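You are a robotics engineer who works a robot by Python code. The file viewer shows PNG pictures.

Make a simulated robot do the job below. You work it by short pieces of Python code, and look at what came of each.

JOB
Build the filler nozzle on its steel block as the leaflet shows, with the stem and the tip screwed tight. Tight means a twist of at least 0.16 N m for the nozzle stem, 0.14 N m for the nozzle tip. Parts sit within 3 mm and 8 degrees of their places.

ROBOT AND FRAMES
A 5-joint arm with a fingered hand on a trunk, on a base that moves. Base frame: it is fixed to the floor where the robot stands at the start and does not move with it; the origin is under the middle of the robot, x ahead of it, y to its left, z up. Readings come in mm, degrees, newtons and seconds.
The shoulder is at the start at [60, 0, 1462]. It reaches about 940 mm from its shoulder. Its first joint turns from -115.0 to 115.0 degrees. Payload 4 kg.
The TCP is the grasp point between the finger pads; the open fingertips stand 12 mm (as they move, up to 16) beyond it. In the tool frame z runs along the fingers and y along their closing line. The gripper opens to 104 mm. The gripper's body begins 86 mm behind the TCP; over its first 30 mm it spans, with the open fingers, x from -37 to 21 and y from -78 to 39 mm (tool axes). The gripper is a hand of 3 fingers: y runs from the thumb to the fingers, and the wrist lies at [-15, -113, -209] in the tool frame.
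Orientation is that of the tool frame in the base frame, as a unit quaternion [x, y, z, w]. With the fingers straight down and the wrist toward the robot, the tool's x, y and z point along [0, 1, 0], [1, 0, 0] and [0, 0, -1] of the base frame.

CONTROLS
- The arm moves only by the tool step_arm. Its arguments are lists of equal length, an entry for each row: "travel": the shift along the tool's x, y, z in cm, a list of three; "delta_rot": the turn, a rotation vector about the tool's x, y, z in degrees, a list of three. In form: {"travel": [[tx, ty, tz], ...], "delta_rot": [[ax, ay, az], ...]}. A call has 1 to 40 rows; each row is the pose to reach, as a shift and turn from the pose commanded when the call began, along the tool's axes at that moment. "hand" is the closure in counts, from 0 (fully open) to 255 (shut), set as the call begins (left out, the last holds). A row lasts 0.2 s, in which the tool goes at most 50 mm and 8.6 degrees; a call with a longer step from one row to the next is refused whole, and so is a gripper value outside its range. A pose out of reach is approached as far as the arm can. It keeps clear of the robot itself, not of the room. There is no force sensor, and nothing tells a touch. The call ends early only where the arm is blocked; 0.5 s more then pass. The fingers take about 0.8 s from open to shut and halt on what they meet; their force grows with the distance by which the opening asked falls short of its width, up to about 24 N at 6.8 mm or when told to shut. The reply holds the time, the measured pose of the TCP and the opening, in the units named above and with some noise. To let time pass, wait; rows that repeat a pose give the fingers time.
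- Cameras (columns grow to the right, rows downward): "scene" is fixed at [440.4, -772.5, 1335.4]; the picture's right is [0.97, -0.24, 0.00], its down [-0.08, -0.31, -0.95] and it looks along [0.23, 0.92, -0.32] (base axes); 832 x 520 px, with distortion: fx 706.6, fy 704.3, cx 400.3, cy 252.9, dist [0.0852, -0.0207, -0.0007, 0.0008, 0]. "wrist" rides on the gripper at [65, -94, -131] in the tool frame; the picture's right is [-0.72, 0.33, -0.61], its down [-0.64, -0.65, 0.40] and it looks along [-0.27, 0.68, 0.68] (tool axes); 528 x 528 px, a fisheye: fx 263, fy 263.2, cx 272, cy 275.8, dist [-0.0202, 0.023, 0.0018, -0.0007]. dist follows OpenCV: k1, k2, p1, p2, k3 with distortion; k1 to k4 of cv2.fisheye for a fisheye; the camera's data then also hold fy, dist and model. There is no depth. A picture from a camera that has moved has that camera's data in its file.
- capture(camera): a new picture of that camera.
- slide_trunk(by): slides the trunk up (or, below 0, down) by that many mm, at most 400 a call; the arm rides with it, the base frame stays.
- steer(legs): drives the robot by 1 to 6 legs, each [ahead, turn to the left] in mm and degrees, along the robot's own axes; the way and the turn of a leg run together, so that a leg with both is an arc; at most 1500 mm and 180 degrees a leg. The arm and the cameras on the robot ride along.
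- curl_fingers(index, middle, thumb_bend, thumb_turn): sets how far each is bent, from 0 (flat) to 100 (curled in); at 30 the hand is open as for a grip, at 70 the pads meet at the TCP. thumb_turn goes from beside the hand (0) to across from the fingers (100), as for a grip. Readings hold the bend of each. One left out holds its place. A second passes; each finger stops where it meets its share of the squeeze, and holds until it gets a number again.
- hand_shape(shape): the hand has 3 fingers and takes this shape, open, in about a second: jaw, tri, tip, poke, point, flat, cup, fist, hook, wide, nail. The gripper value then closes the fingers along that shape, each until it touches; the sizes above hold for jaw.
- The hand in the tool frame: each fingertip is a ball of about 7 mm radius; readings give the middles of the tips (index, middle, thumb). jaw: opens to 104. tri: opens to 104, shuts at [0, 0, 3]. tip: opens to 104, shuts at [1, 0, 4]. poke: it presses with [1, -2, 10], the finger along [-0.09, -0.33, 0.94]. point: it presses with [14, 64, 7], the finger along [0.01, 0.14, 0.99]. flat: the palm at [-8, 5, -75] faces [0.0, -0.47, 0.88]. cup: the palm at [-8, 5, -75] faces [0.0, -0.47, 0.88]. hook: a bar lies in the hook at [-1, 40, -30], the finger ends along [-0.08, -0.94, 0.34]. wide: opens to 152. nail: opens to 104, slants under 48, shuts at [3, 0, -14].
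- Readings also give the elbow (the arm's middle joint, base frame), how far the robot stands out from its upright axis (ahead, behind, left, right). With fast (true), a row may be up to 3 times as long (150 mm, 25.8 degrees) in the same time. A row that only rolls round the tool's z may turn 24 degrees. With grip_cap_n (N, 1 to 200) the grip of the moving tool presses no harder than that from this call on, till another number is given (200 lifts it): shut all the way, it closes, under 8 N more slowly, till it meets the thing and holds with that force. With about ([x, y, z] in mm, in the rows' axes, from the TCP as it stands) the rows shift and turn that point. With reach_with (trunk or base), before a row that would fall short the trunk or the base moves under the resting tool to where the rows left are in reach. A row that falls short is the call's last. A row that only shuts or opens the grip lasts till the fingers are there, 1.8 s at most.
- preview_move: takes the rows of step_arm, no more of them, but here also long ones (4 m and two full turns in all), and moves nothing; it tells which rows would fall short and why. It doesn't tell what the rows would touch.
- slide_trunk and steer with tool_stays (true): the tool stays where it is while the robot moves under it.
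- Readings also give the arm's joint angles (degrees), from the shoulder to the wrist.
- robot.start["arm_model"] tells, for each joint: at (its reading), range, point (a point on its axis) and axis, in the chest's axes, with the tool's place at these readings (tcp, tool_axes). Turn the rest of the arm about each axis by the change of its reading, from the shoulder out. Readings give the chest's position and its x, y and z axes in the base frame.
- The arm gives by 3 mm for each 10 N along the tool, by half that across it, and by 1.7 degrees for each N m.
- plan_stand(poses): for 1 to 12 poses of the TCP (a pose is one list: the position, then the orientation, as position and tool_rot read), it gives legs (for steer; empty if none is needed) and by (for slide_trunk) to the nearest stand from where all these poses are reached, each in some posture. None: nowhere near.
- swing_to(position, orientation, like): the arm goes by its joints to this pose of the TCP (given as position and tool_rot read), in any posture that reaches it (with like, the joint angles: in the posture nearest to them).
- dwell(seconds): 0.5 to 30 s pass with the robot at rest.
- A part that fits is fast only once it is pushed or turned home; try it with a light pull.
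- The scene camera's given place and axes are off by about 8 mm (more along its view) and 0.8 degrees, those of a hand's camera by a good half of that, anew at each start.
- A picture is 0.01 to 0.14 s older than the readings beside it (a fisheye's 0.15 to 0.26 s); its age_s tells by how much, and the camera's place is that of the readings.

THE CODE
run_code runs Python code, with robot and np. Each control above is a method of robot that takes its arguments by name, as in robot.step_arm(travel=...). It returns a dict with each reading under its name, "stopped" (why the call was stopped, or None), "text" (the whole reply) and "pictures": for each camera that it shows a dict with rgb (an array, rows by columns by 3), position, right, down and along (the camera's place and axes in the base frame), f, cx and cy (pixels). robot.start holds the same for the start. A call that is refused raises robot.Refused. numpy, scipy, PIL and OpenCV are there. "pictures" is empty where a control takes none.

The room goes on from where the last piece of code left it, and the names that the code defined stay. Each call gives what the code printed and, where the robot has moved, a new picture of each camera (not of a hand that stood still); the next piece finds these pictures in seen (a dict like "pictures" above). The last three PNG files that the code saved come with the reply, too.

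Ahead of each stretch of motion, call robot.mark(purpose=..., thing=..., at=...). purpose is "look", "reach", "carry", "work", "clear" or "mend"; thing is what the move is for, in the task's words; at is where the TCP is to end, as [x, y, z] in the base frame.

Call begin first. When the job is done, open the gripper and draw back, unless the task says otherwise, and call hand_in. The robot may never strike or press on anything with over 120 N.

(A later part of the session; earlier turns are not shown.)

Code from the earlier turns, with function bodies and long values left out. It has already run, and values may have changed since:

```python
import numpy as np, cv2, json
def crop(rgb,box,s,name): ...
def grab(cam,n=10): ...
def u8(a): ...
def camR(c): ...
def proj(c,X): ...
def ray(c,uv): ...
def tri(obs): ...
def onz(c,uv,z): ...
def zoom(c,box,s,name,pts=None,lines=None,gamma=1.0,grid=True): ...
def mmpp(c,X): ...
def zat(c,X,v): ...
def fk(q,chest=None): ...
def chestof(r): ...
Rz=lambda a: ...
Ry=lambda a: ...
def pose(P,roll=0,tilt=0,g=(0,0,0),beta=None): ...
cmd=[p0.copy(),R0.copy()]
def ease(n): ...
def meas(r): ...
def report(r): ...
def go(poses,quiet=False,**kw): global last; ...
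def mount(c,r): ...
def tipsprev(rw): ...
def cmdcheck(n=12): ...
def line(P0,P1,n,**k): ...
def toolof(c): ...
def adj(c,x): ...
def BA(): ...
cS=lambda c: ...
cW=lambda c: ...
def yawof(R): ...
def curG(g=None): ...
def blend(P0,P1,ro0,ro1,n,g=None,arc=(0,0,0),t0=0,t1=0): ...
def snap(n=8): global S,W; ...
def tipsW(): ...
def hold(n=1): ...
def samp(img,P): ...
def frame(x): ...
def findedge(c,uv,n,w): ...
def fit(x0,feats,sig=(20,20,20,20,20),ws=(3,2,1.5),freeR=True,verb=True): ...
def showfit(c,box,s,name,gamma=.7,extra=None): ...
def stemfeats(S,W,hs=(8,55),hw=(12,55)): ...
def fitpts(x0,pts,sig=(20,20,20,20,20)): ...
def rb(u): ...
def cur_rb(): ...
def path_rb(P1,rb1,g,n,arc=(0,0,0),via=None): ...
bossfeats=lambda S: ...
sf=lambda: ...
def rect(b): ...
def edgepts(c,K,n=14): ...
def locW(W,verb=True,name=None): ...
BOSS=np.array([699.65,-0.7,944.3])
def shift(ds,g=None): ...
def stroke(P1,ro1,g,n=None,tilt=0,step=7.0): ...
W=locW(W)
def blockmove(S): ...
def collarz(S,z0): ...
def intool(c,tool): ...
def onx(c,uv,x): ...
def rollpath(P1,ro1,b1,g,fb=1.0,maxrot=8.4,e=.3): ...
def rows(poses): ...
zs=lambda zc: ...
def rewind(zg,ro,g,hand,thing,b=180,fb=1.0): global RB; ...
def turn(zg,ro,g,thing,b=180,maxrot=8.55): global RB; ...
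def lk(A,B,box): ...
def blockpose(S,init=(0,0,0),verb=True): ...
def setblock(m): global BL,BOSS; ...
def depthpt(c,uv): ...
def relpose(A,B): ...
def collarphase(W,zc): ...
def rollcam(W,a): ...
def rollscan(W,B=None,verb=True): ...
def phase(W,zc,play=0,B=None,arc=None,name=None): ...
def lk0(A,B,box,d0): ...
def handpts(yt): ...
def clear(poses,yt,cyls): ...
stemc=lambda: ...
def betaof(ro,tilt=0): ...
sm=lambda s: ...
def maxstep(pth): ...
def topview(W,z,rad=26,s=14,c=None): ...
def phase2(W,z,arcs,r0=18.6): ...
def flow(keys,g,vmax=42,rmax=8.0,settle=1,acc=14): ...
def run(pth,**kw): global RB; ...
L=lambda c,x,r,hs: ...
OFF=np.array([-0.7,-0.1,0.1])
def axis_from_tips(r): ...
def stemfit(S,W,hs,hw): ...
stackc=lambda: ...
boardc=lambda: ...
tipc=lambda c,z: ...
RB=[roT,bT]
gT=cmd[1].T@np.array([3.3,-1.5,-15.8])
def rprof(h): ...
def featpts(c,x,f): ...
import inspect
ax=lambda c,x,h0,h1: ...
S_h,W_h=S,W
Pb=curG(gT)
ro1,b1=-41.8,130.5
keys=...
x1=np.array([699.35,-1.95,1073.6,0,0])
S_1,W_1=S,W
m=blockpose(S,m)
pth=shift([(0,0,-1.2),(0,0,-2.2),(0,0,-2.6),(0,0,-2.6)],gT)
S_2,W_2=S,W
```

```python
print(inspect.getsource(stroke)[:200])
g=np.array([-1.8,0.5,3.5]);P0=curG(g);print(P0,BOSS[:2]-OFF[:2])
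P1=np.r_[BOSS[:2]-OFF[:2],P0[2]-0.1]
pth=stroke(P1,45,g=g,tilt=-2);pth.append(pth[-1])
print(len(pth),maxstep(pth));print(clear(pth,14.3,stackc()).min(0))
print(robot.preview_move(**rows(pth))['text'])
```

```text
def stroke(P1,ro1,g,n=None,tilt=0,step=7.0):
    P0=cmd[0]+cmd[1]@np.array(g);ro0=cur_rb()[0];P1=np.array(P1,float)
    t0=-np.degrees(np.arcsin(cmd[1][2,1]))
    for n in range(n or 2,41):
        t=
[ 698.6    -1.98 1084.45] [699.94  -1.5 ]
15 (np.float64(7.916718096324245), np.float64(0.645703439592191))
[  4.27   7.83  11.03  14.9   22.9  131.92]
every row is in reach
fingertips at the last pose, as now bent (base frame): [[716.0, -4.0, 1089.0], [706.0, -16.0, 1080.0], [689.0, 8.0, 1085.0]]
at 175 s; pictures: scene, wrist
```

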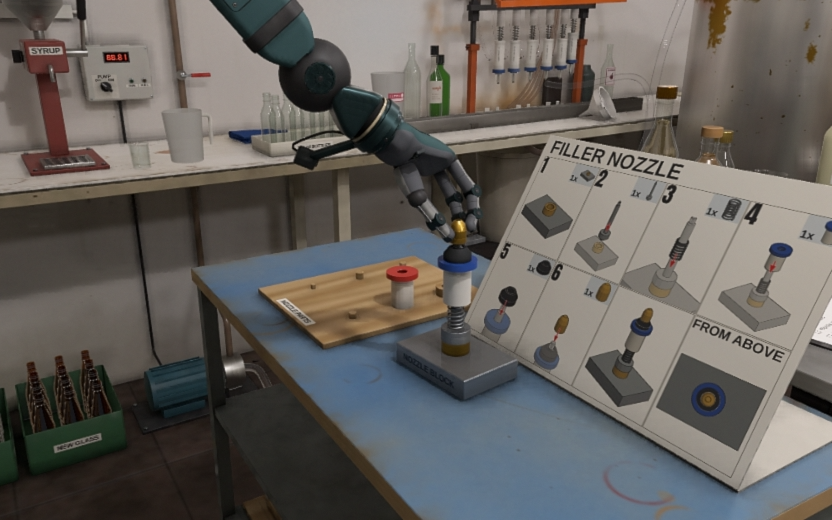

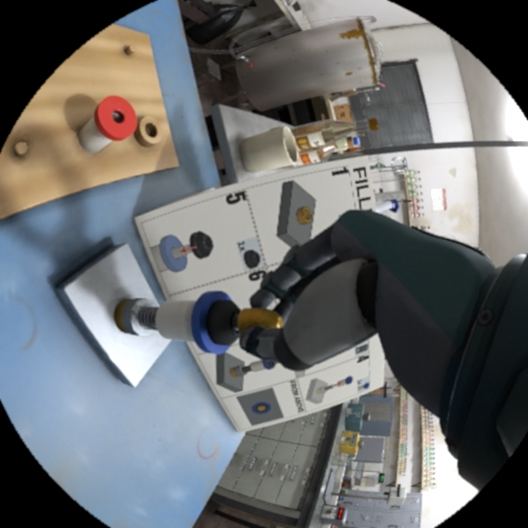

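```python
g=np.array([-1.2,1.0,3.8]);P0=curG(g);print(P0)
P1=np.r_[BOSS[:2]-OFF[:2]+[-.2,0],P0[2]+0.1]
pth=stroke(P1,42,g=g,tilt=-2);pth.append(pth[-1])
print(len(pth),maxstep(pth))
robot.mark(purpose='work',thing='nozzle tip',at=pth[-1][0].tolist())
go(pth);RB=list(cur_rb());print(RB)
snap(10)
print('blue',lk(S_2,S,(434,252,482,275)),'tip',lk(S_2,S,(454,219,465,234)))
zoom(S,(425,195,495,275),12,'a.png',gamma=.6)
zoom(W,(190,250,320,380),7,'b.png',gamma=.7)
S_3,W_3=S,W;m=blockpose(S,m)
```

```text
[ 698.84   -1.38 1083.92]
14 (np.float64(8.242476428646569), np.float64(0.5362137350180668))
t 177.6 stopped None pos [ 698.3   -1.6 1088.7] err [-0.03 -0.07  0.83] roterr [ 0.09 -0.    0.04] w 14.8 bend [64.0, 66.0, 64.0, 100.0] tips [[6.6, 14.3, 4.1], [-11.1, 13.9, 3.1], [0.2, -15.3, 3.2]] q [  3.3  35.7 106.8 -10.2  42. ] chest [0.4, 0.3, 1263.6]
[np.float64(42.00000000000003), np.float64(132.22517328843966)]
tool(cam) [ 697.96   -1.05 1089.2 ] vs cmd [-0.36  0.47  1.32] [-0.02 -0.07  0.  ]
blue [0.14 0.06] tip [-0.51 -1.75]
block moved [-0.42 -0.88  0.93] cost 0.2748496900229818
at 178 s; pictures: scene, wrist, a.png, b.png
```

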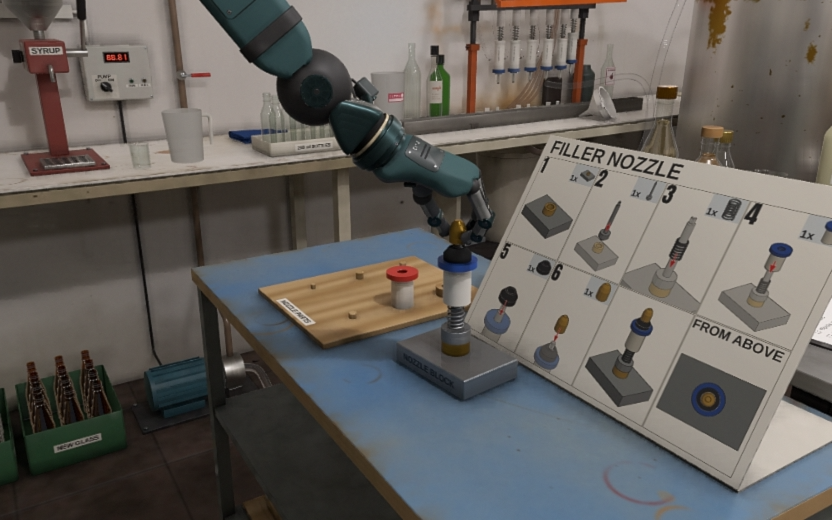

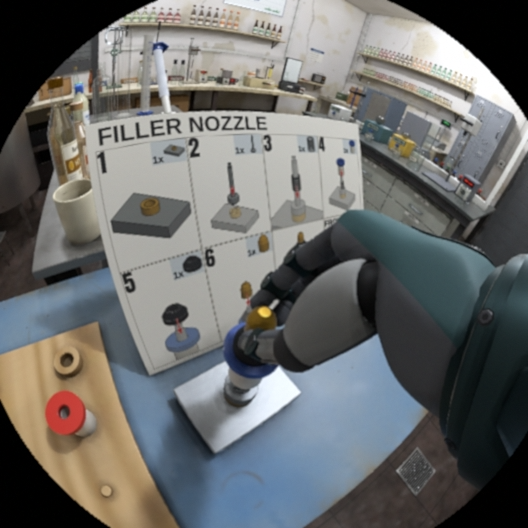

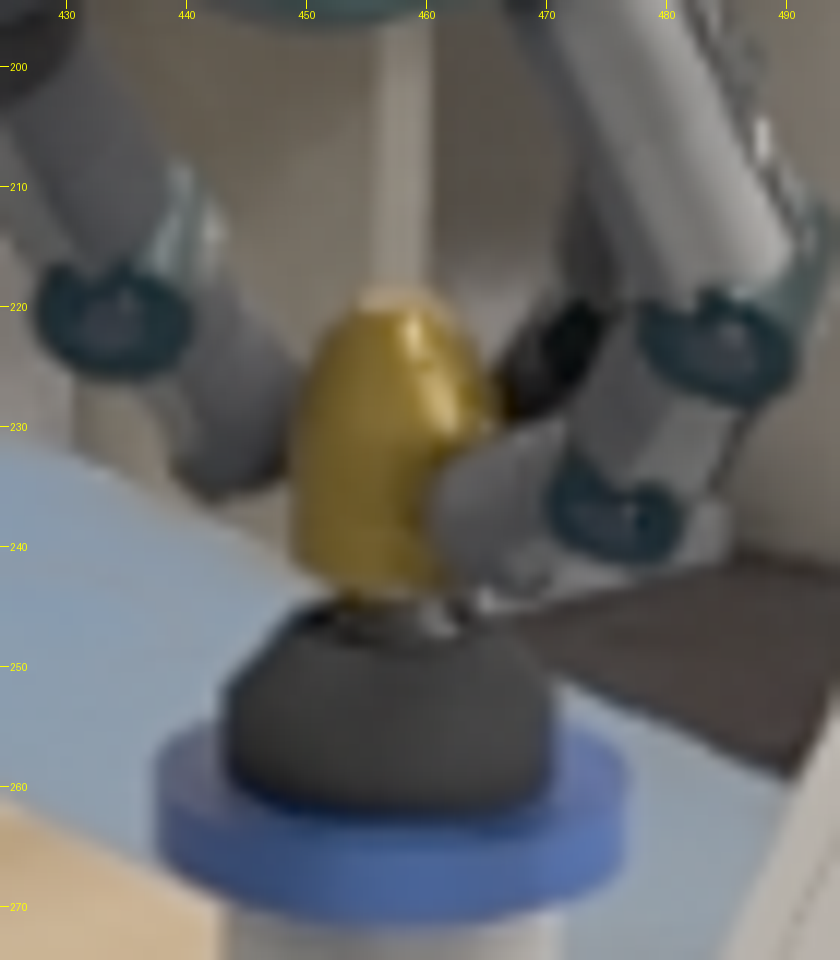

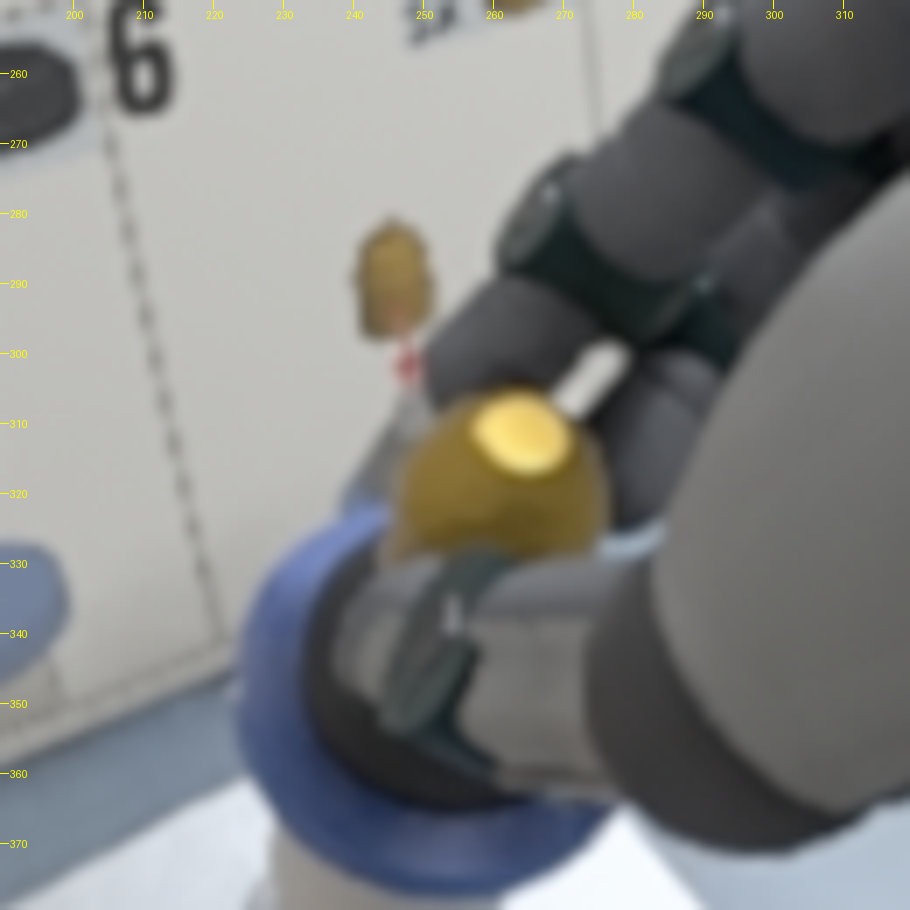

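```python
g=np.array([-1.8,-0.5,3.5]);zb=1071.4
for fb_ in (.5,.75,1.):
  for yt in (31.5,27.5):
    pth=rollpath(np.r_[BOSS[:2],zb+16]-OFF,-150,180,g,maxrot=13,fb=fb_)
    print(fb_,yt,len(pth),clear(pth,yt,stackc()+tipc(BOSS[:2],zb-1)).min(0))
for zb_ in (1071.4,1068,1066):
  for yt in (31.5,27.5,22,17.5):
    pp=[pose(np.r_[BOSS[:2],zb_+16],roll=r_,beta=180,g=g) for r_ in range(-150,151,20)]
    print(zb_,yt,clear(pp,yt,stackc()+tipc(BOSS[:2],zb_-1)).min(0))
print(robot.start['arm_model'])
```

```text
0.5 31.5 21 [14.19  8.33  6.56  6.17  9.61  9.17 10.36 12.04 13.3  90.1 ]
0.5 27.5 21 [11.17  5.93  5.17  5.89 11.69  5.97  7.17  8.15  9.63 90.1 ]
0.75 31.5 20 [ 14.19   8.33   6.56   6.13   9.93   9.17  10.36  12.34  13.79 100.48]
0.75 27.5 20 [ 11.17   5.93   5.08   5.99  12.06   5.97   7.17   8.59  10.09 101.71]
1.0 31.5 19 [ 13.98   7.99   5.79   5.31   9.4    9.17  10.36  12.33  13.98 105.24]
1.0 27.5 19 [ 10.97   5.32   4.28   5.29  11.68   5.85   7.05   8.85  10.26 107.49]
1071.4 31.5 [14.87  9.01  7.26  7.15 11.36  9.82 11.01 13.   14.4  89.85]
1071.4 27.5 [11.85  6.63  6.04  7.29 13.55  6.65  7.85  9.49 10.61 89.85]
1071.4 22 [ 7.79  4.79  6.19  9.1  16.86  2.59  3.79  4.08  5.6  89.85]
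1071.4 17.5 [ 4.6   4.96  7.79 11.56 19.56 -0.6   0.14 -0.26  1.45 89.85]
1068 31.5 [14.87  8.87  6.16  4.95  8.01  9.82 11.01 13.   14.4  88.17]
1068 27.5 [11.85  5.9   4.11  4.43 10.15  6.65  7.85  9.49 10.61 88.17]
1068 22 [ 7.79  2.86  3.25  5.76 13.46  2.59  3.79  4.08  5.6  88.17]
1068 17.5 [ 4.6   2.09  4.46  8.16 16.16 -0.6   0.14 -0.26  1.45 88.17]
1066 31.5 [14.87  8.87  5.89  3.95  6.06  9.82 11.01 13.   14.4  87.18]
1066 27.5 [11.85  5.85  3.34  2.9   8.15  6.65  7.85  9.49 10.61 87.18]
1066 22 [ 7.79  2.13  1.67  3.82 11.46  2.59  3.79  4.08  5.6  87.18]
1066 17.5 [ 4.6   0.62  2.53  6.16 14.16 -0.6   0.14 -0.26  1.45 87.18]
{'at': [-36.07, 92.94, 0.0, 137.43, 0.0, -115.17, 2.63], 'range': [[-112.0, 112.0], [-18.0, 155.0], [0.0, 0.0], [2.0, 147.0], [0.0, 0.0], [-115.0, 115.0], [-172.0, 172.0]], 'point': [[60.0, -0.2, -99.9], [60.0, -0.2, 0.1], [142.2, 59.6, -5.1], [332.4, 198.2, -54.6], [281.0, 160.8, -155.8], [130.9, 51.5, -309.6], [182.1, 88.7, -339.4]], 'axis': [[0.0, 0.0002, -1.0], [-0.5888, 0.8083, 0.0001], [0.0, 0.0, 0.0], [-0.5888, 0.8083, 0.0001], [0.0, 0.0, 0.0], [-0.5888, 0.8083, 0.0001], [0.7313, 0.5328, -0.4258]], 'slides': [False, False, False, False, False, False, False], 'tcp': [281.3, 181.7, -441.1], 'tool_axes': [[-0.5724, 0.8189, 0.0416], [0.7363, 0.491, 0.4656], [0.3609, 0.2971, -0.884]]}
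at 178 s; pictures: none, as the robot has not moved
```

```python
g=np.array([-1.8,-0.5,3.5]);zb=1071.4;zg=zb+16
rewind(zg,-158,g,135,'nozzle tip',fb=.75)
S_4=cS(grab('scene',8))
zoom(S_4,(420,190,500,280),9,'a.png',gamma=.6)
robot.mark(purpose='reach',thing='nozzle tip',at=cmd[0].tolist())
go(hold(),hand=255,grip_cap_n=12)
snap(8)
zoom(S,(420,190,500,280),9,'b.png',gamma=.6)
zoom(W,(190,250,320,380),7,'c.png',gamma=.7)
print('blue',lk(S_2,S_4,(434,256,482,275)),lk(S_2,S,(434,256,482,275)))
p_=rollpath(np.r_[BOSS[:2],zg-1.3]-OFF,158,180,g,maxrot=8.55);print(len(p_),maxstep(p_))
```

```text
t 183.4 stopped None pos [ 696.6   -2.3 1090.1] err [-0.37  0.05  0.31] roterr [ 0.05 -0.26  0.21] w 47.1 bend [51.0, 51.0, 52.0, 100.0] tips [[6.4, 31.4, 4.4], [-10.8, 31.8, 3.8], [-0.1, -33.3, 3.3]] q [  -2.2   48.3   70.2   61.3 -158.2] chest [0.2, 0.2, 1263.6]
t 185.1 stopped None pos [ 696.1   -2.2 1090.1] err [-0.87  0.15  0.31] roterr [-0.11 -0.15 -0.02] w 17.8 bend [64.0, 63.0, 63.0, 100.0] tips [[6.0, 15.0, 4.2], [-11.3, 16.7, 4.5], [-0.2, -17.0, 3.2]] q [  -2.2   48.3   70.1   61.5 -158. ] chest [0.0, 0.2, 1263.6]
tool(cam) [ 695.78   -2.92 1089.13] vs cmd [-1.2  -0.57 -0.67] [ 0.   -0.02 -0.08]
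blue [-0.08 -0.04] [-0.07 -0.03]
42 (np.float64(8.424936066397304), np.float64(0.45448735060922124))
at 185 s; pictures: scene, wrist, a.png, b.png, c.png
```

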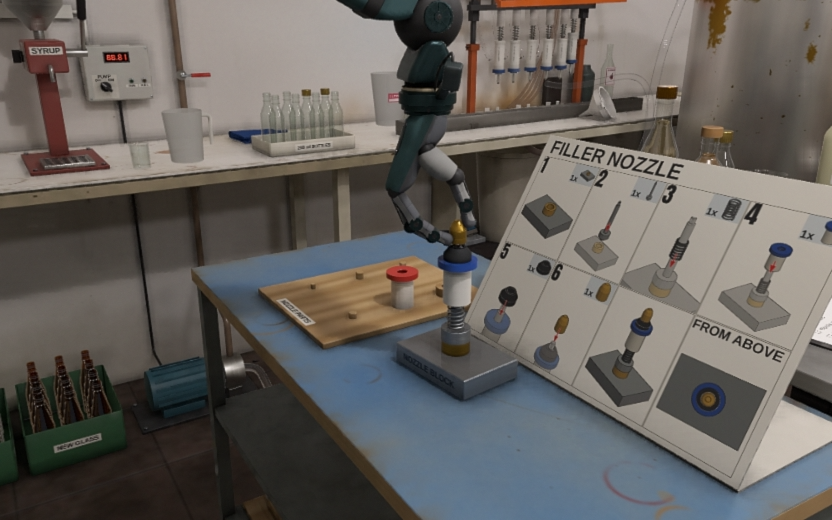

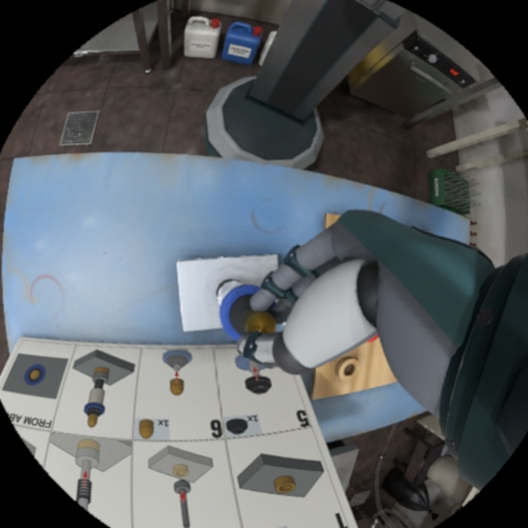

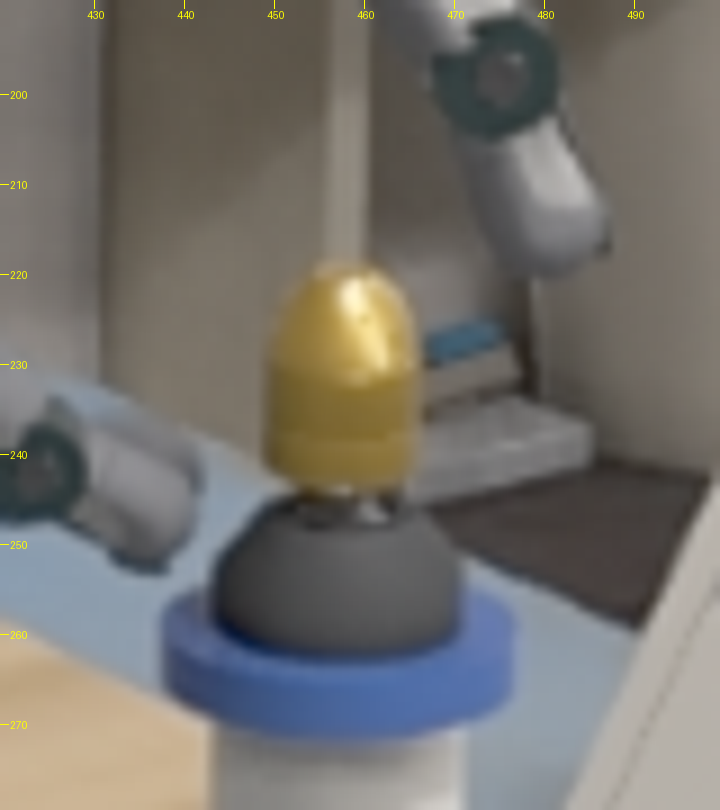

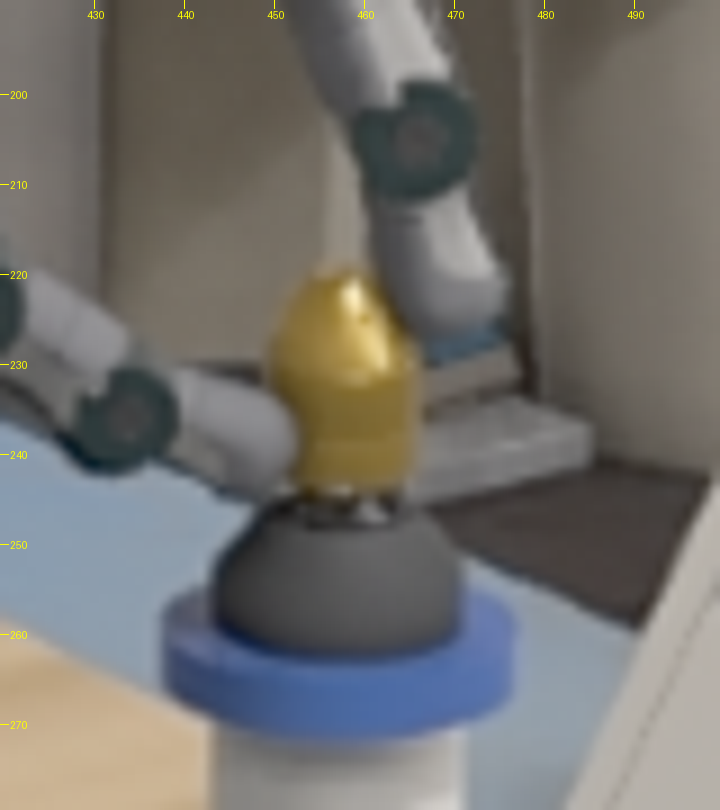

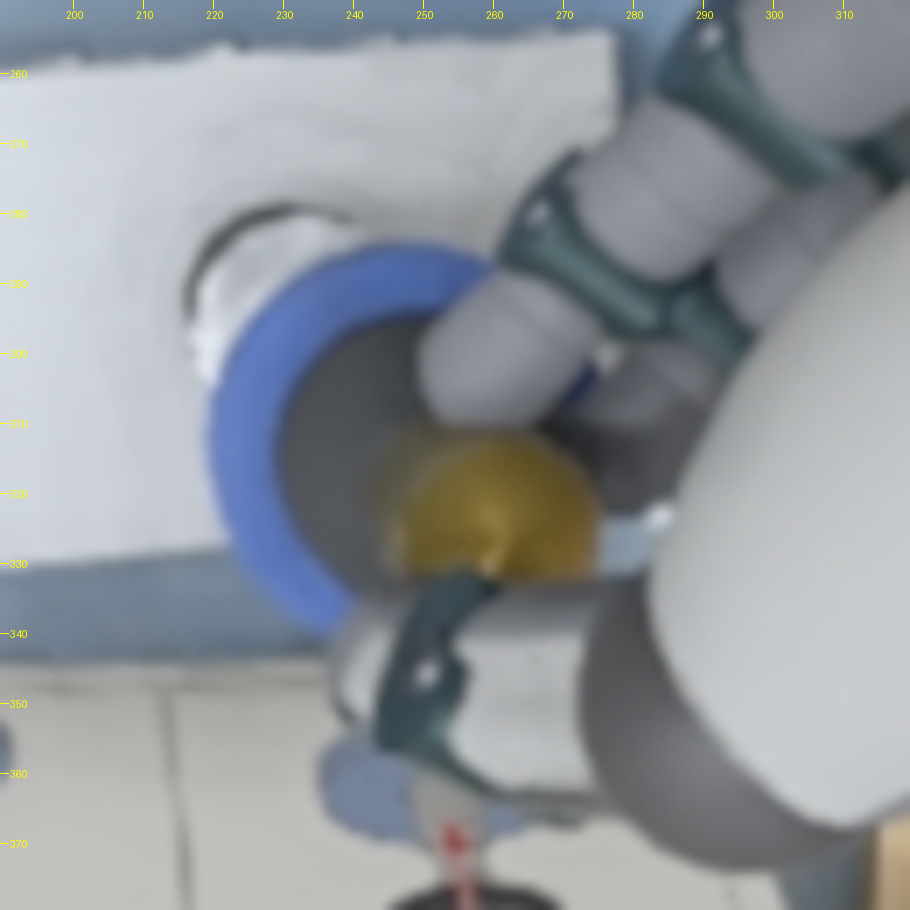

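```python
def endroll(zg,g,ro=158):
    while len(rollpath(np.r_[BOSS[:2],zg]-OFF,ro,180,g,maxrot=8.55))>40: ro-=1
    return ro
ro=endroll(zg-1.3,g);print(ro)
turn(zg-1.3,ro,g,'nozzle tip')
snap(8);m=blockpose(S,m)
zoom(S,(430,205,490,275),12,'a.png',gamma=.6)
zoom(S_4,(430,205,490,275),12,'b.png',gamma=.6)
print('blue',lk(S_4,S,(434,256,482,275)),'tip',lk(S_4,S,(452,228,464,242)))
```

```text
146
t 193.5 stopped None pos [ 698.3   -5.5 1087.6] err [-0.52 -1.12 -0.89] roterr [ 0.06  0.07 -0.11] w 15.8 bend [65.0, 63.0, 64.0, 100.0] tips [[5.6, 13.5, 3.6], [-11.3, 16.7, 4.5], [-0.9, -17.6, 3.4]] q [  1.1  47.2  72.4  60.4 146.1] chest [0.3, -0.3, 1263.6]
tool(cam) [ 697.79   -5.55 1088.12] vs cmd [-1.03 -1.17 -0.37] [ 0.06  0.08 -0.12]
block moved [-0.39 -0.9   0.92] cost 0.30655857099373013
blue [0.01 0.06] tip [0.4  0.61]
at 193 s; pictures: scene, wrist, a.png, b.png
```

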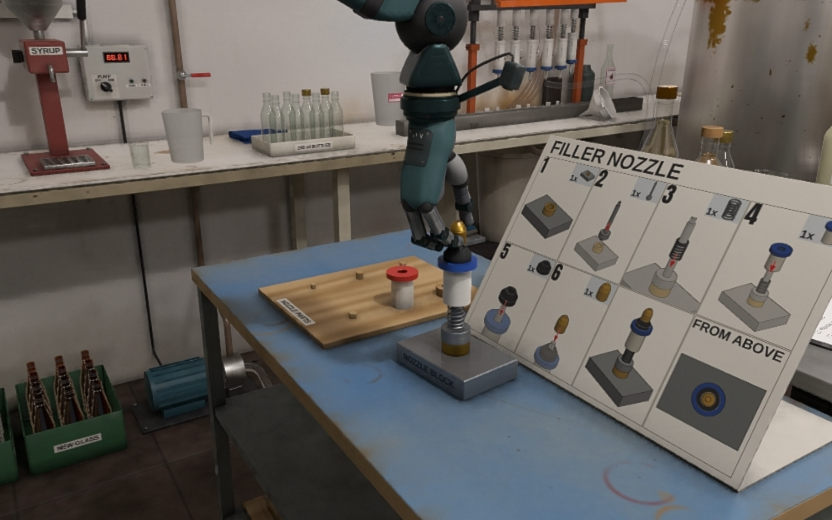

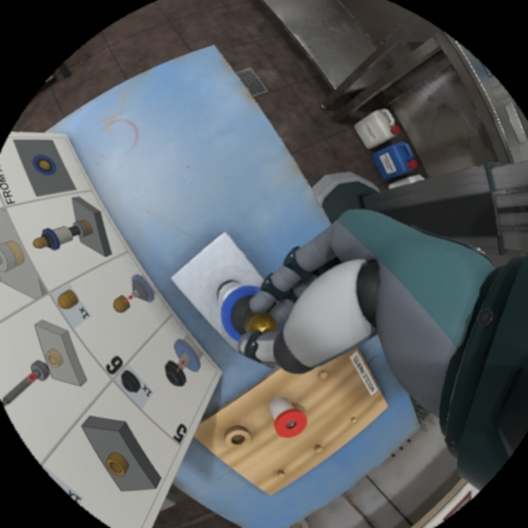

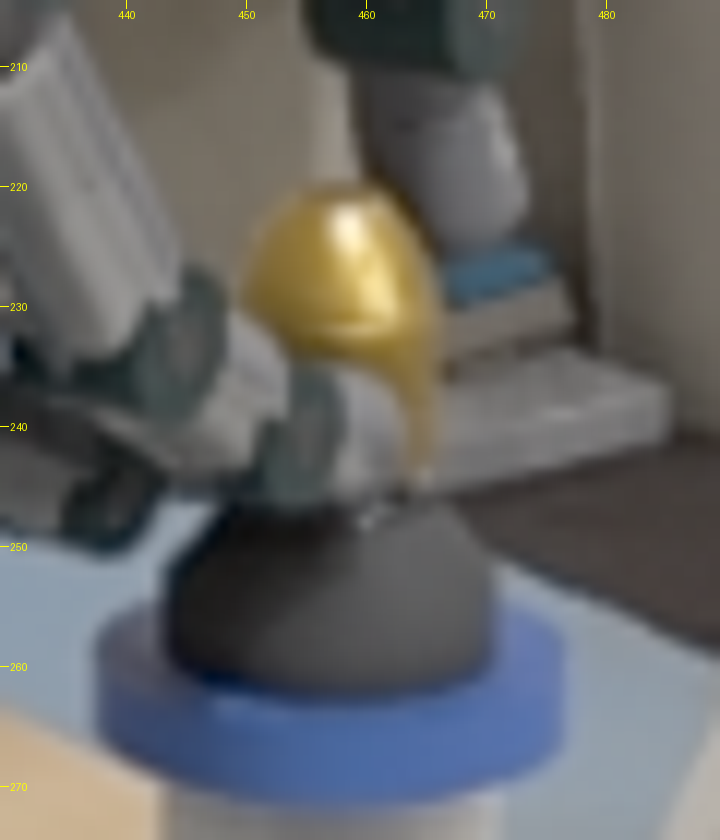

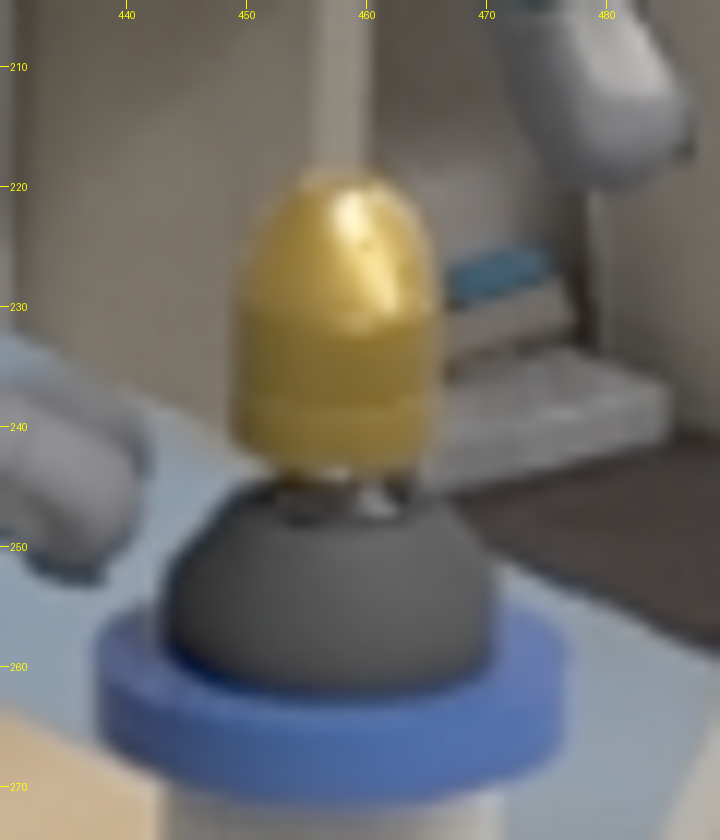

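```python
zg=zb+16-1.2
rewind(zg,-158,g,135,'nozzle tip')
S_5=cS(grab('scene',10))
zoom(S_5,(430,205,490,275),12,'a.png',gamma=.6)
print('blue',lk(S_4,S_5,(434,256,482,275)),'tip',lk(S_4,S_5,(451,222,464,242)),'top',lk(S_4,S_5,(449,215,456,228)),lk(S_4,S_5,(460,215,467,226)),'line',lk(S_4,S_5,(452,228,464,235)))
def colprof(c,u0,u1,v0,v1):
    a=c['rgb'][v0:v1,u0:u1];return (a[...,0]-a[...,2]).mean(1)
print(np.round(colprof(S_4,455,461,214,252)));print(np.round(colprof(S_5,455,461,214,252)))
```

```text
t 200.8 stopped None pos [ 695.9   -1.6 1090. ] err [-1.07  0.75  1.41] roterr [-0.05  0.2  -0.01] w 49.2 bend [51.0, 51.0, 52.0, 100.0] tips [[5.6, 30.8, 4.1], [-11.3, 32.7, 4.0], [-0.1, -32.7, 2.0]] q [  -2.2   48.5   69.9   61.7 -158.1] chest [0.1, 0.3, 1263.6]
blue [-0.01 -0.01] tip [-0.1   1.12] top [-0.23  0.59] [ 6.25 -1.27] line [-0.06  1.09]
[ 18.  18.  19.  21.  30.  47.  67.  82.  88.  94. 104. 112. 115. 114. 109. 104.  98.  90.  80.  71.  65.  62.  61.  61.  62.  64.  65.  63.  57.
  46.  29.  13.   4.   2.   1.   0.   0.  -0.]
[ 18.  18.  18.  18.  20.  27.  42.  60.  74.  82.  89. 101. 109. 112. 110. 106. 101.  97.  90.  80.  70.  64.  61.  59.  59.  61.  63.  63.  61.
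  57.  47.  30.  14.   4.   1.   0.   0.  -0.]
at 201 s; pictures: scene, wrist, a.png
```

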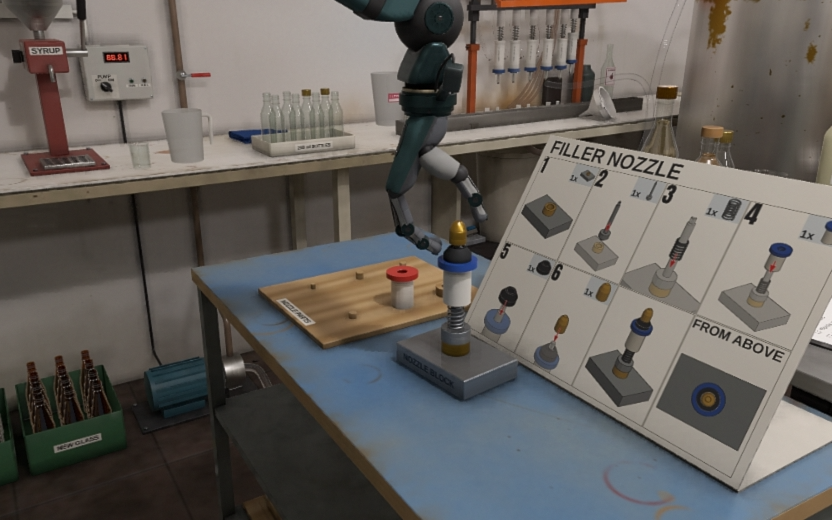

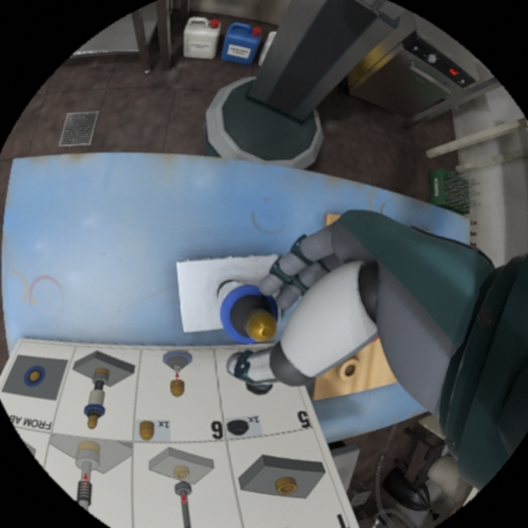

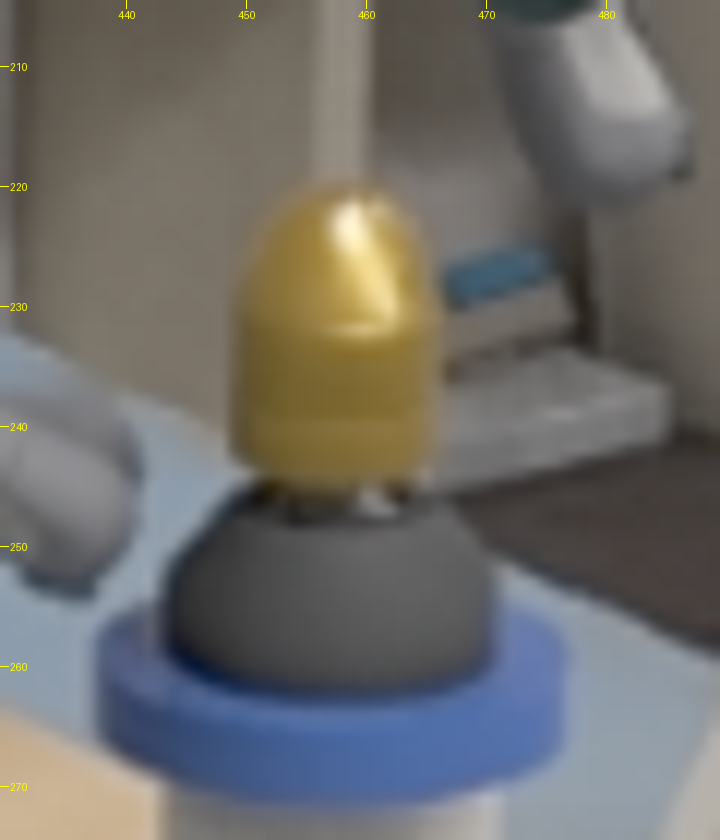

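```python
def edge(c):
    p=colprof(c,455,461,236,256);k=np.where(p>31)[0].max();return 236+k+(p[k]-31)/(p[k]-p[k+1])
print(edge(S_4),edge(S_5))
zb=1070.1;zg=zb+16
robot.mark(purpose='reach',thing='nozzle tip',at=cmd[0].tolist())
go(hold(),hand=255,grip_cap_n=12)
ro=endroll(zg-1.3,g)
turn(zg-1.3,ro,g,'nozzle tip')
Sx=cS(grab('scene',6));m=blockpose(Sx,m)
zoom(Sx,(430,205,490,275),12,'b.png',gamma=.6)
print('line',lk(S_5,Sx,(453,224,464,234)))
```

```text
243.8832731648616 244.93887775551102
t 202.6 stopped None pos [ 695.9   -1.7 1089.8] err [-1.07  0.65  1.21] roterr [-0.05  0.2  -0.01] w 18.0 bend [64.0, 62.0, 63.0, 100.0] tips [[6.2, 14.9, 4.2], [-11.1, 16.9, 4.1], [0.0, -17.1, 3.7]] q [  -2.2   48.6   69.8   61.8 -157.9] chest [0.1, 0.2, 1263.6]
t 211.0 stopped None pos [ 698.9   -4.5 1087. ] err [ 0.08 -0.12 -0.19] roterr [-0.06  0.22 -0.38] w 16.8 bend [65.0, 63.0, 63.0, 100.0] tips [[5.9, 13.6, 4.1], [-11.2, 16.4, 3.3], [-0.6, -15.9, 3.2]] q [  1.1  47.3  72.3  60.5 146.2] chest [0.6, -0.2, 1263.6]
block moved [-0.4  -0.91  0.93] cost 0.30256972639428337
line [-0.04  1.3 ]
at 211 s; pictures: scene, wrist, b.png
```

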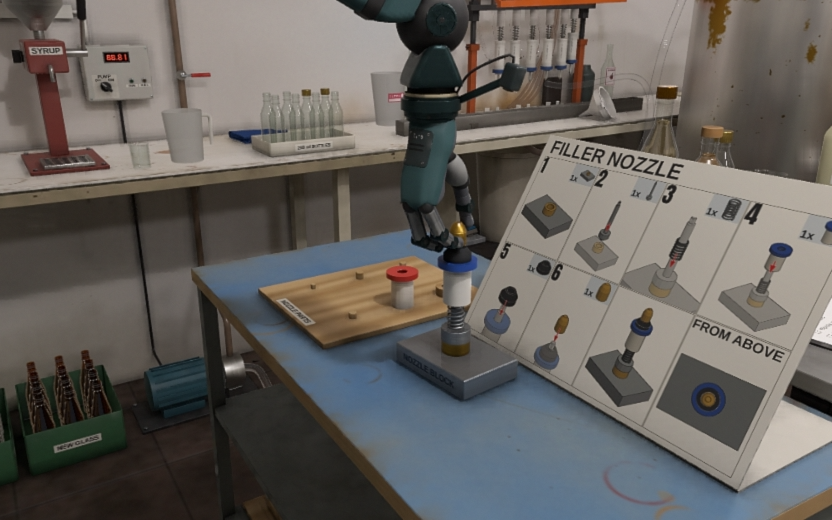

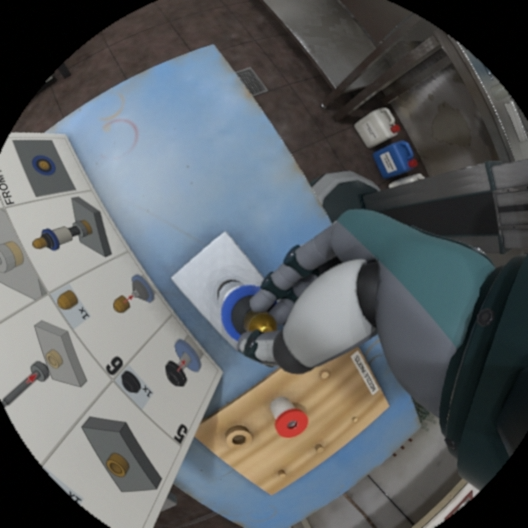

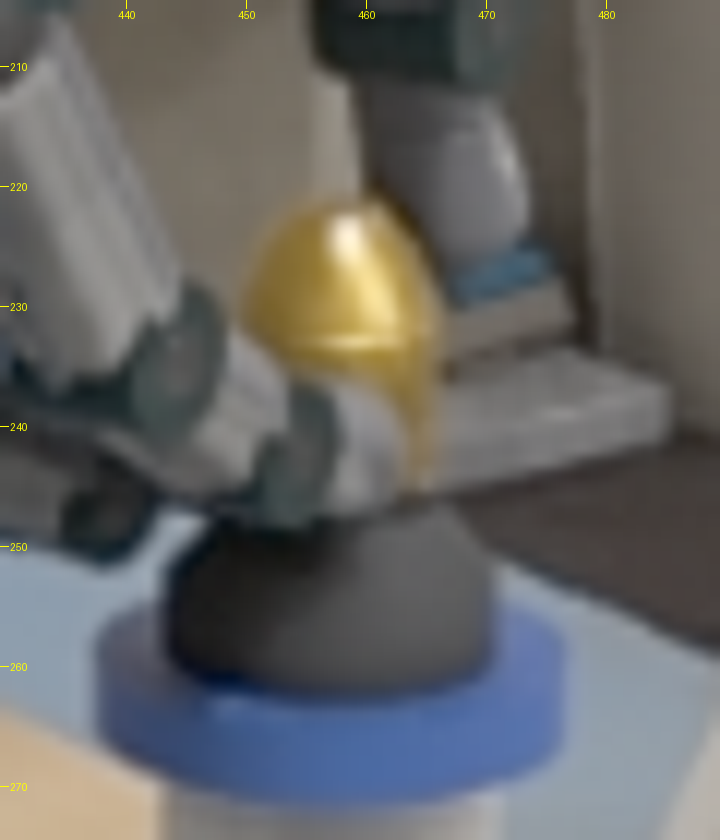

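```python
Sx2=Sx
zb=1068.8;zg=zb+16.2
rewind(zg,-158,g,135,'nozzle tip')
S_6=cS(grab('scene',10))
zoom(S_6,(430,205,490,275),12,'a.png',gamma=.6)
print(edge(S_5),edge(S_6),'blue',lk(S_4,S_6,(434,256,482,275)),'cone',lk(S_4,S_6,(441,251,474,265)),'tip',lk(S_5,S_6,(451,223,464,243)))
```

```text
t 218.2 stopped None pos [ 697.9   -2.9 1087. ] err [ 0.93 -0.55 -0.39] roterr [ 0.04 -0.18  0.03] w 49.2 bend [51.0, 51.0, 52.0, 100.0] tips [[5.5, 31.5, 3.4], [-11.0, 30.8, 3.7], [0.4, -33.6, 2.6]] q [  -2.2   48.6   70.    61.1 -158.1] chest [0.1, 0.2, 1263.6]
244.93887775551102 246.00094966761634 blue [-0.03  0.02] cone [0.02 0.  ] tip [0.01 1.21]
at 218 s; pictures: scene, wrist, a.png
```

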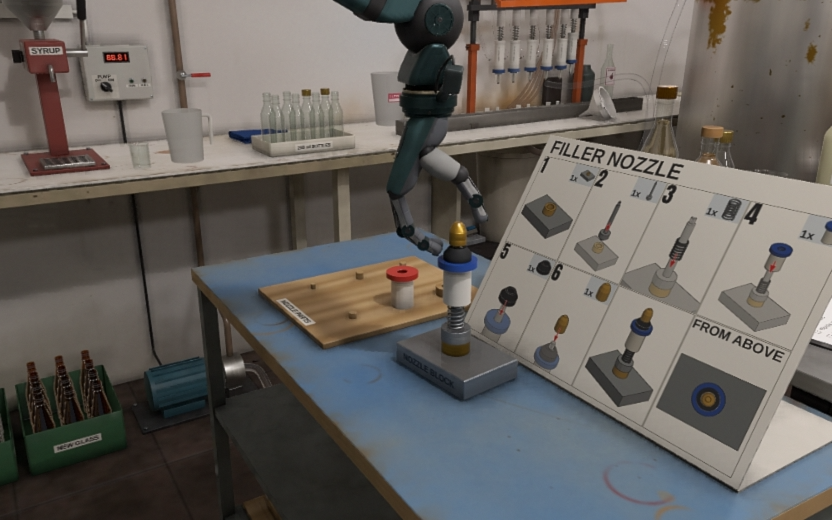

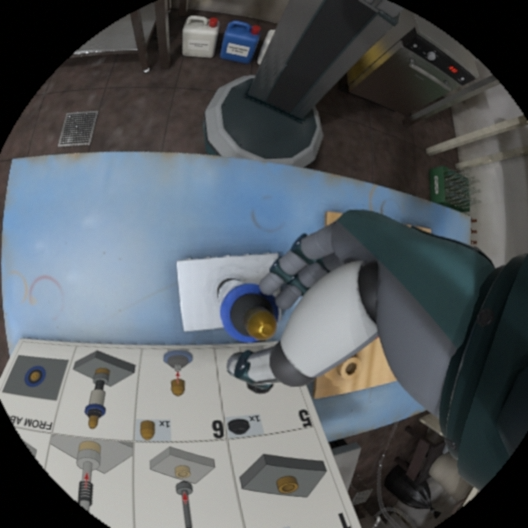

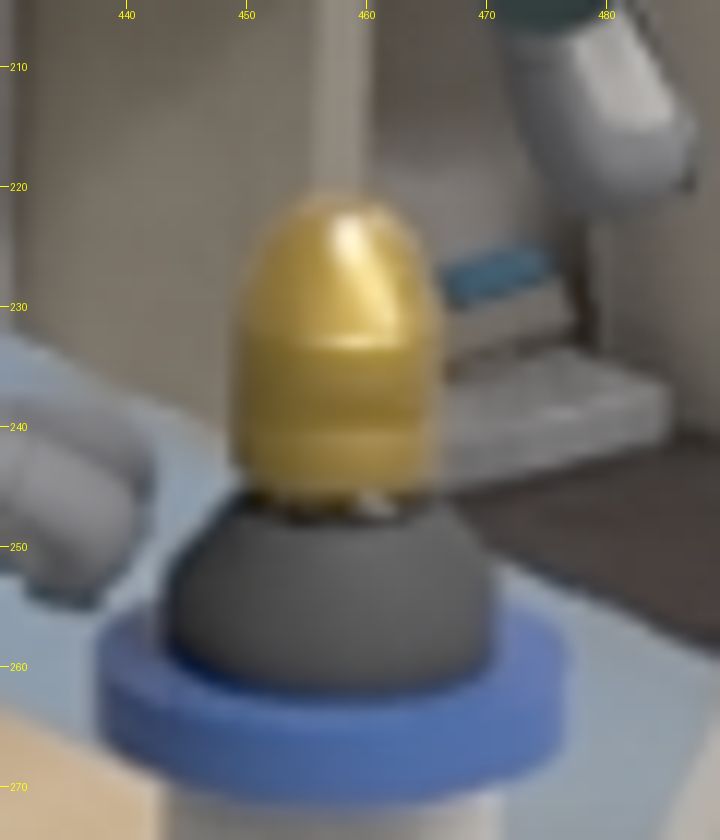

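```python
robot.mark(purpose='reach',thing='nozzle tip',at=cmd[0].tolist())
go(hold(),hand=255,grip_cap_n=12)
ro=endroll(zg-1.2,g)
turn(zg-1.2,ro,g,'nozzle tip')
Sx3=cS(grab('scene',8));m=blockpose(Sx3,m)
zoom(Sx3,(430,205,490,275),12,'b.png',gamma=.6)
print('line',lk(Sx2,Sx3,(453,224,464,235)),'blue',lk(Sx2,Sx3,(434,256,482,275)))
```

```text
t 219.9 stopped None pos [ 697.1   -2.9 1087.2] err [ 0.13 -0.55 -0.19] roterr [-0.03 -0.14 -0.24] w 20.2 bend [63.0, 62.0, 62.0, 100.0] tips [[5.2, 16.2, 3.9], [-10.9, 16.9, 3.4], [0.4, -16.9, 3.4]] q [  -2.2   48.6   70.1   61.3 -157.9] chest [0.2, 0.1, 1263.6]
t 228.4 stopped None pos [ 698.1   -4.9 1085.6] err [-0.72 -0.52 -0.59] roterr [ 0.06 -0.01 -0.28] w 17.5 bend [65.0, 63.0, 64.0, 100.0] tips [[6.3, 14.7, 4.2], [-10.9, 16.9, 3.4], [0.7, -16.6, 3.6]] q [  1.1  47.2  72.8  59.8 146.3] chest [0.7, 0.0, 1263.6]
block moved [-0.42 -0.89  0.94] cost 0.27008658675152936
line [0.03 0.61] blue [-0.05 -0.11]
at 228 s; pictures: scene, wrist, b.png
```

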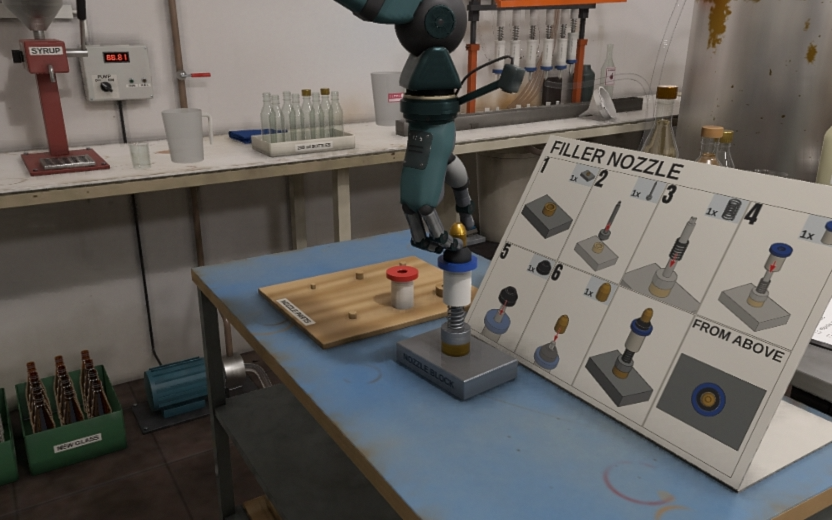

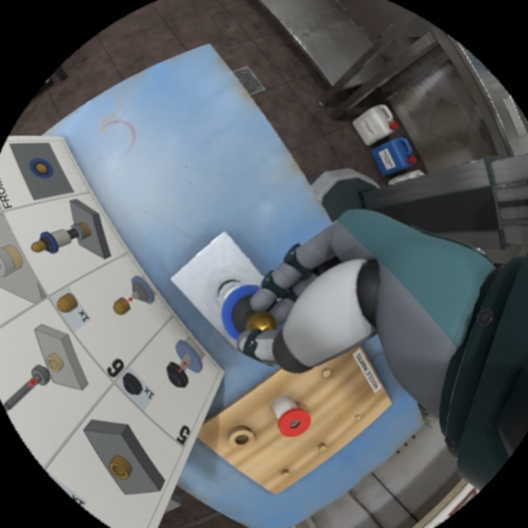

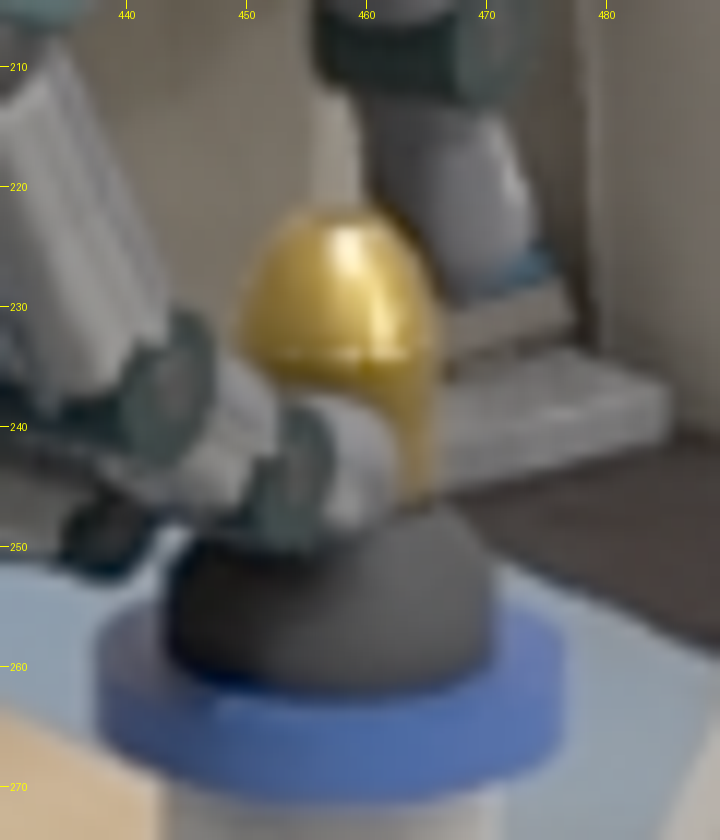

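```python
np.set_printoptions(linewidth=200)
for c in (S,Sx2,Sx3):
    print(np.round(colprof(c,452,457,217,228)), np.round(c['rgb'][229:239,453:463].mean((1,2))))
print(lk(S,Sx2,(450,217,458,228)),lk(Sx2,Sx3,(450,218,458,229)))
```

```text
[18. 19. 21. 28. 41. 54. 65. 71. 74. 74. 73.] [103.  94.  77.  78.  51.  42.  52.  61.  66.  67.]
[18. 18. 19. 22. 30. 41. 53. 62. 67. 70. 71.] [109. 109. 103.  94. 109.  67.  62.  65.  65.  65.]
[18. 18. 18. 20. 23. 33. 47. 62. 73. 78. 80.] [110. 107. 104.  96.  83.  83.  46.  35.  40.  58.]
[0.02 0.95] [-5.73 -1.39]
at 228 s; pictures: none, as the robot has not moved
```

```python
zb=1067.7;zg=zb+16.2
rewind(zg,-158,g,135,'nozzle tip')
S_7=cS(grab('scene',12))
zoom(S_7,(430,205,490,275),12,'a.png',gamma=.6)
print(edge(S_6),edge(S_7),'blue',lk(S_4,S_7,(434,256,482,275)),'cone',lk(S_4,S_7,(441,251,474,265)),'tip',lk(S_6,S_7,(451,224,464,244)))
for c in (S_4,S_5,S_6,S_7):
    print(np.round(colprof(c,454,461,216,228)), np.round(colprof(c,455,461,240,252)))
```

```text
t 235.6 stopped None pos [ 696.6   -2.5 1085.8] err [-0.37 -0.15 -0.49] roterr [ 0.04 -0.18  0.03] w 47.0 bend [51.0, 51.0, 53.0, 100.0] tips [[6.2, 31.6, 3.9], [-9.9, 32.2, 4.8], [0.3, -33.0, 3.1]] q [  -2.2   48.6   70.2   60.9 -158. ] chest [0.2, 0.2, 1263.6]
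246.00094966761634 246.6571648690293 blue [0.02 0.06] cone [ 0.03 -0.1 ] tip [-0.07  0.72]
[ 19.  21.  29.  45.  64.  79.  85.  91. 100. 107. 110. 108.] [65. 63. 57. 46. 29. 13.  4.  2.  1.  0.  0. -0.]
[ 18.  18.  20.  26.  40.  58.  71.  80.  87.  98. 105. 107.] [63. 63. 61. 57. 47. 30. 14.  4.  1.  0.  0. -0.]
[ 17.  18.  18.  20.  28.  43.  61.  74.  82.  89.  99. 108.] [69. 74. 75. 71. 64. 50. 31. 13.  4.  1. -0. -0.]
[ 18.  18.  18.  18.  20.  28.  44.  65.  82.  91.  97. 107.] [57. 58. 60. 60. 59. 54. 43. 25.  9.  1. -0. -0.]
at 236 s; pictures: scene, wrist, a.png
```

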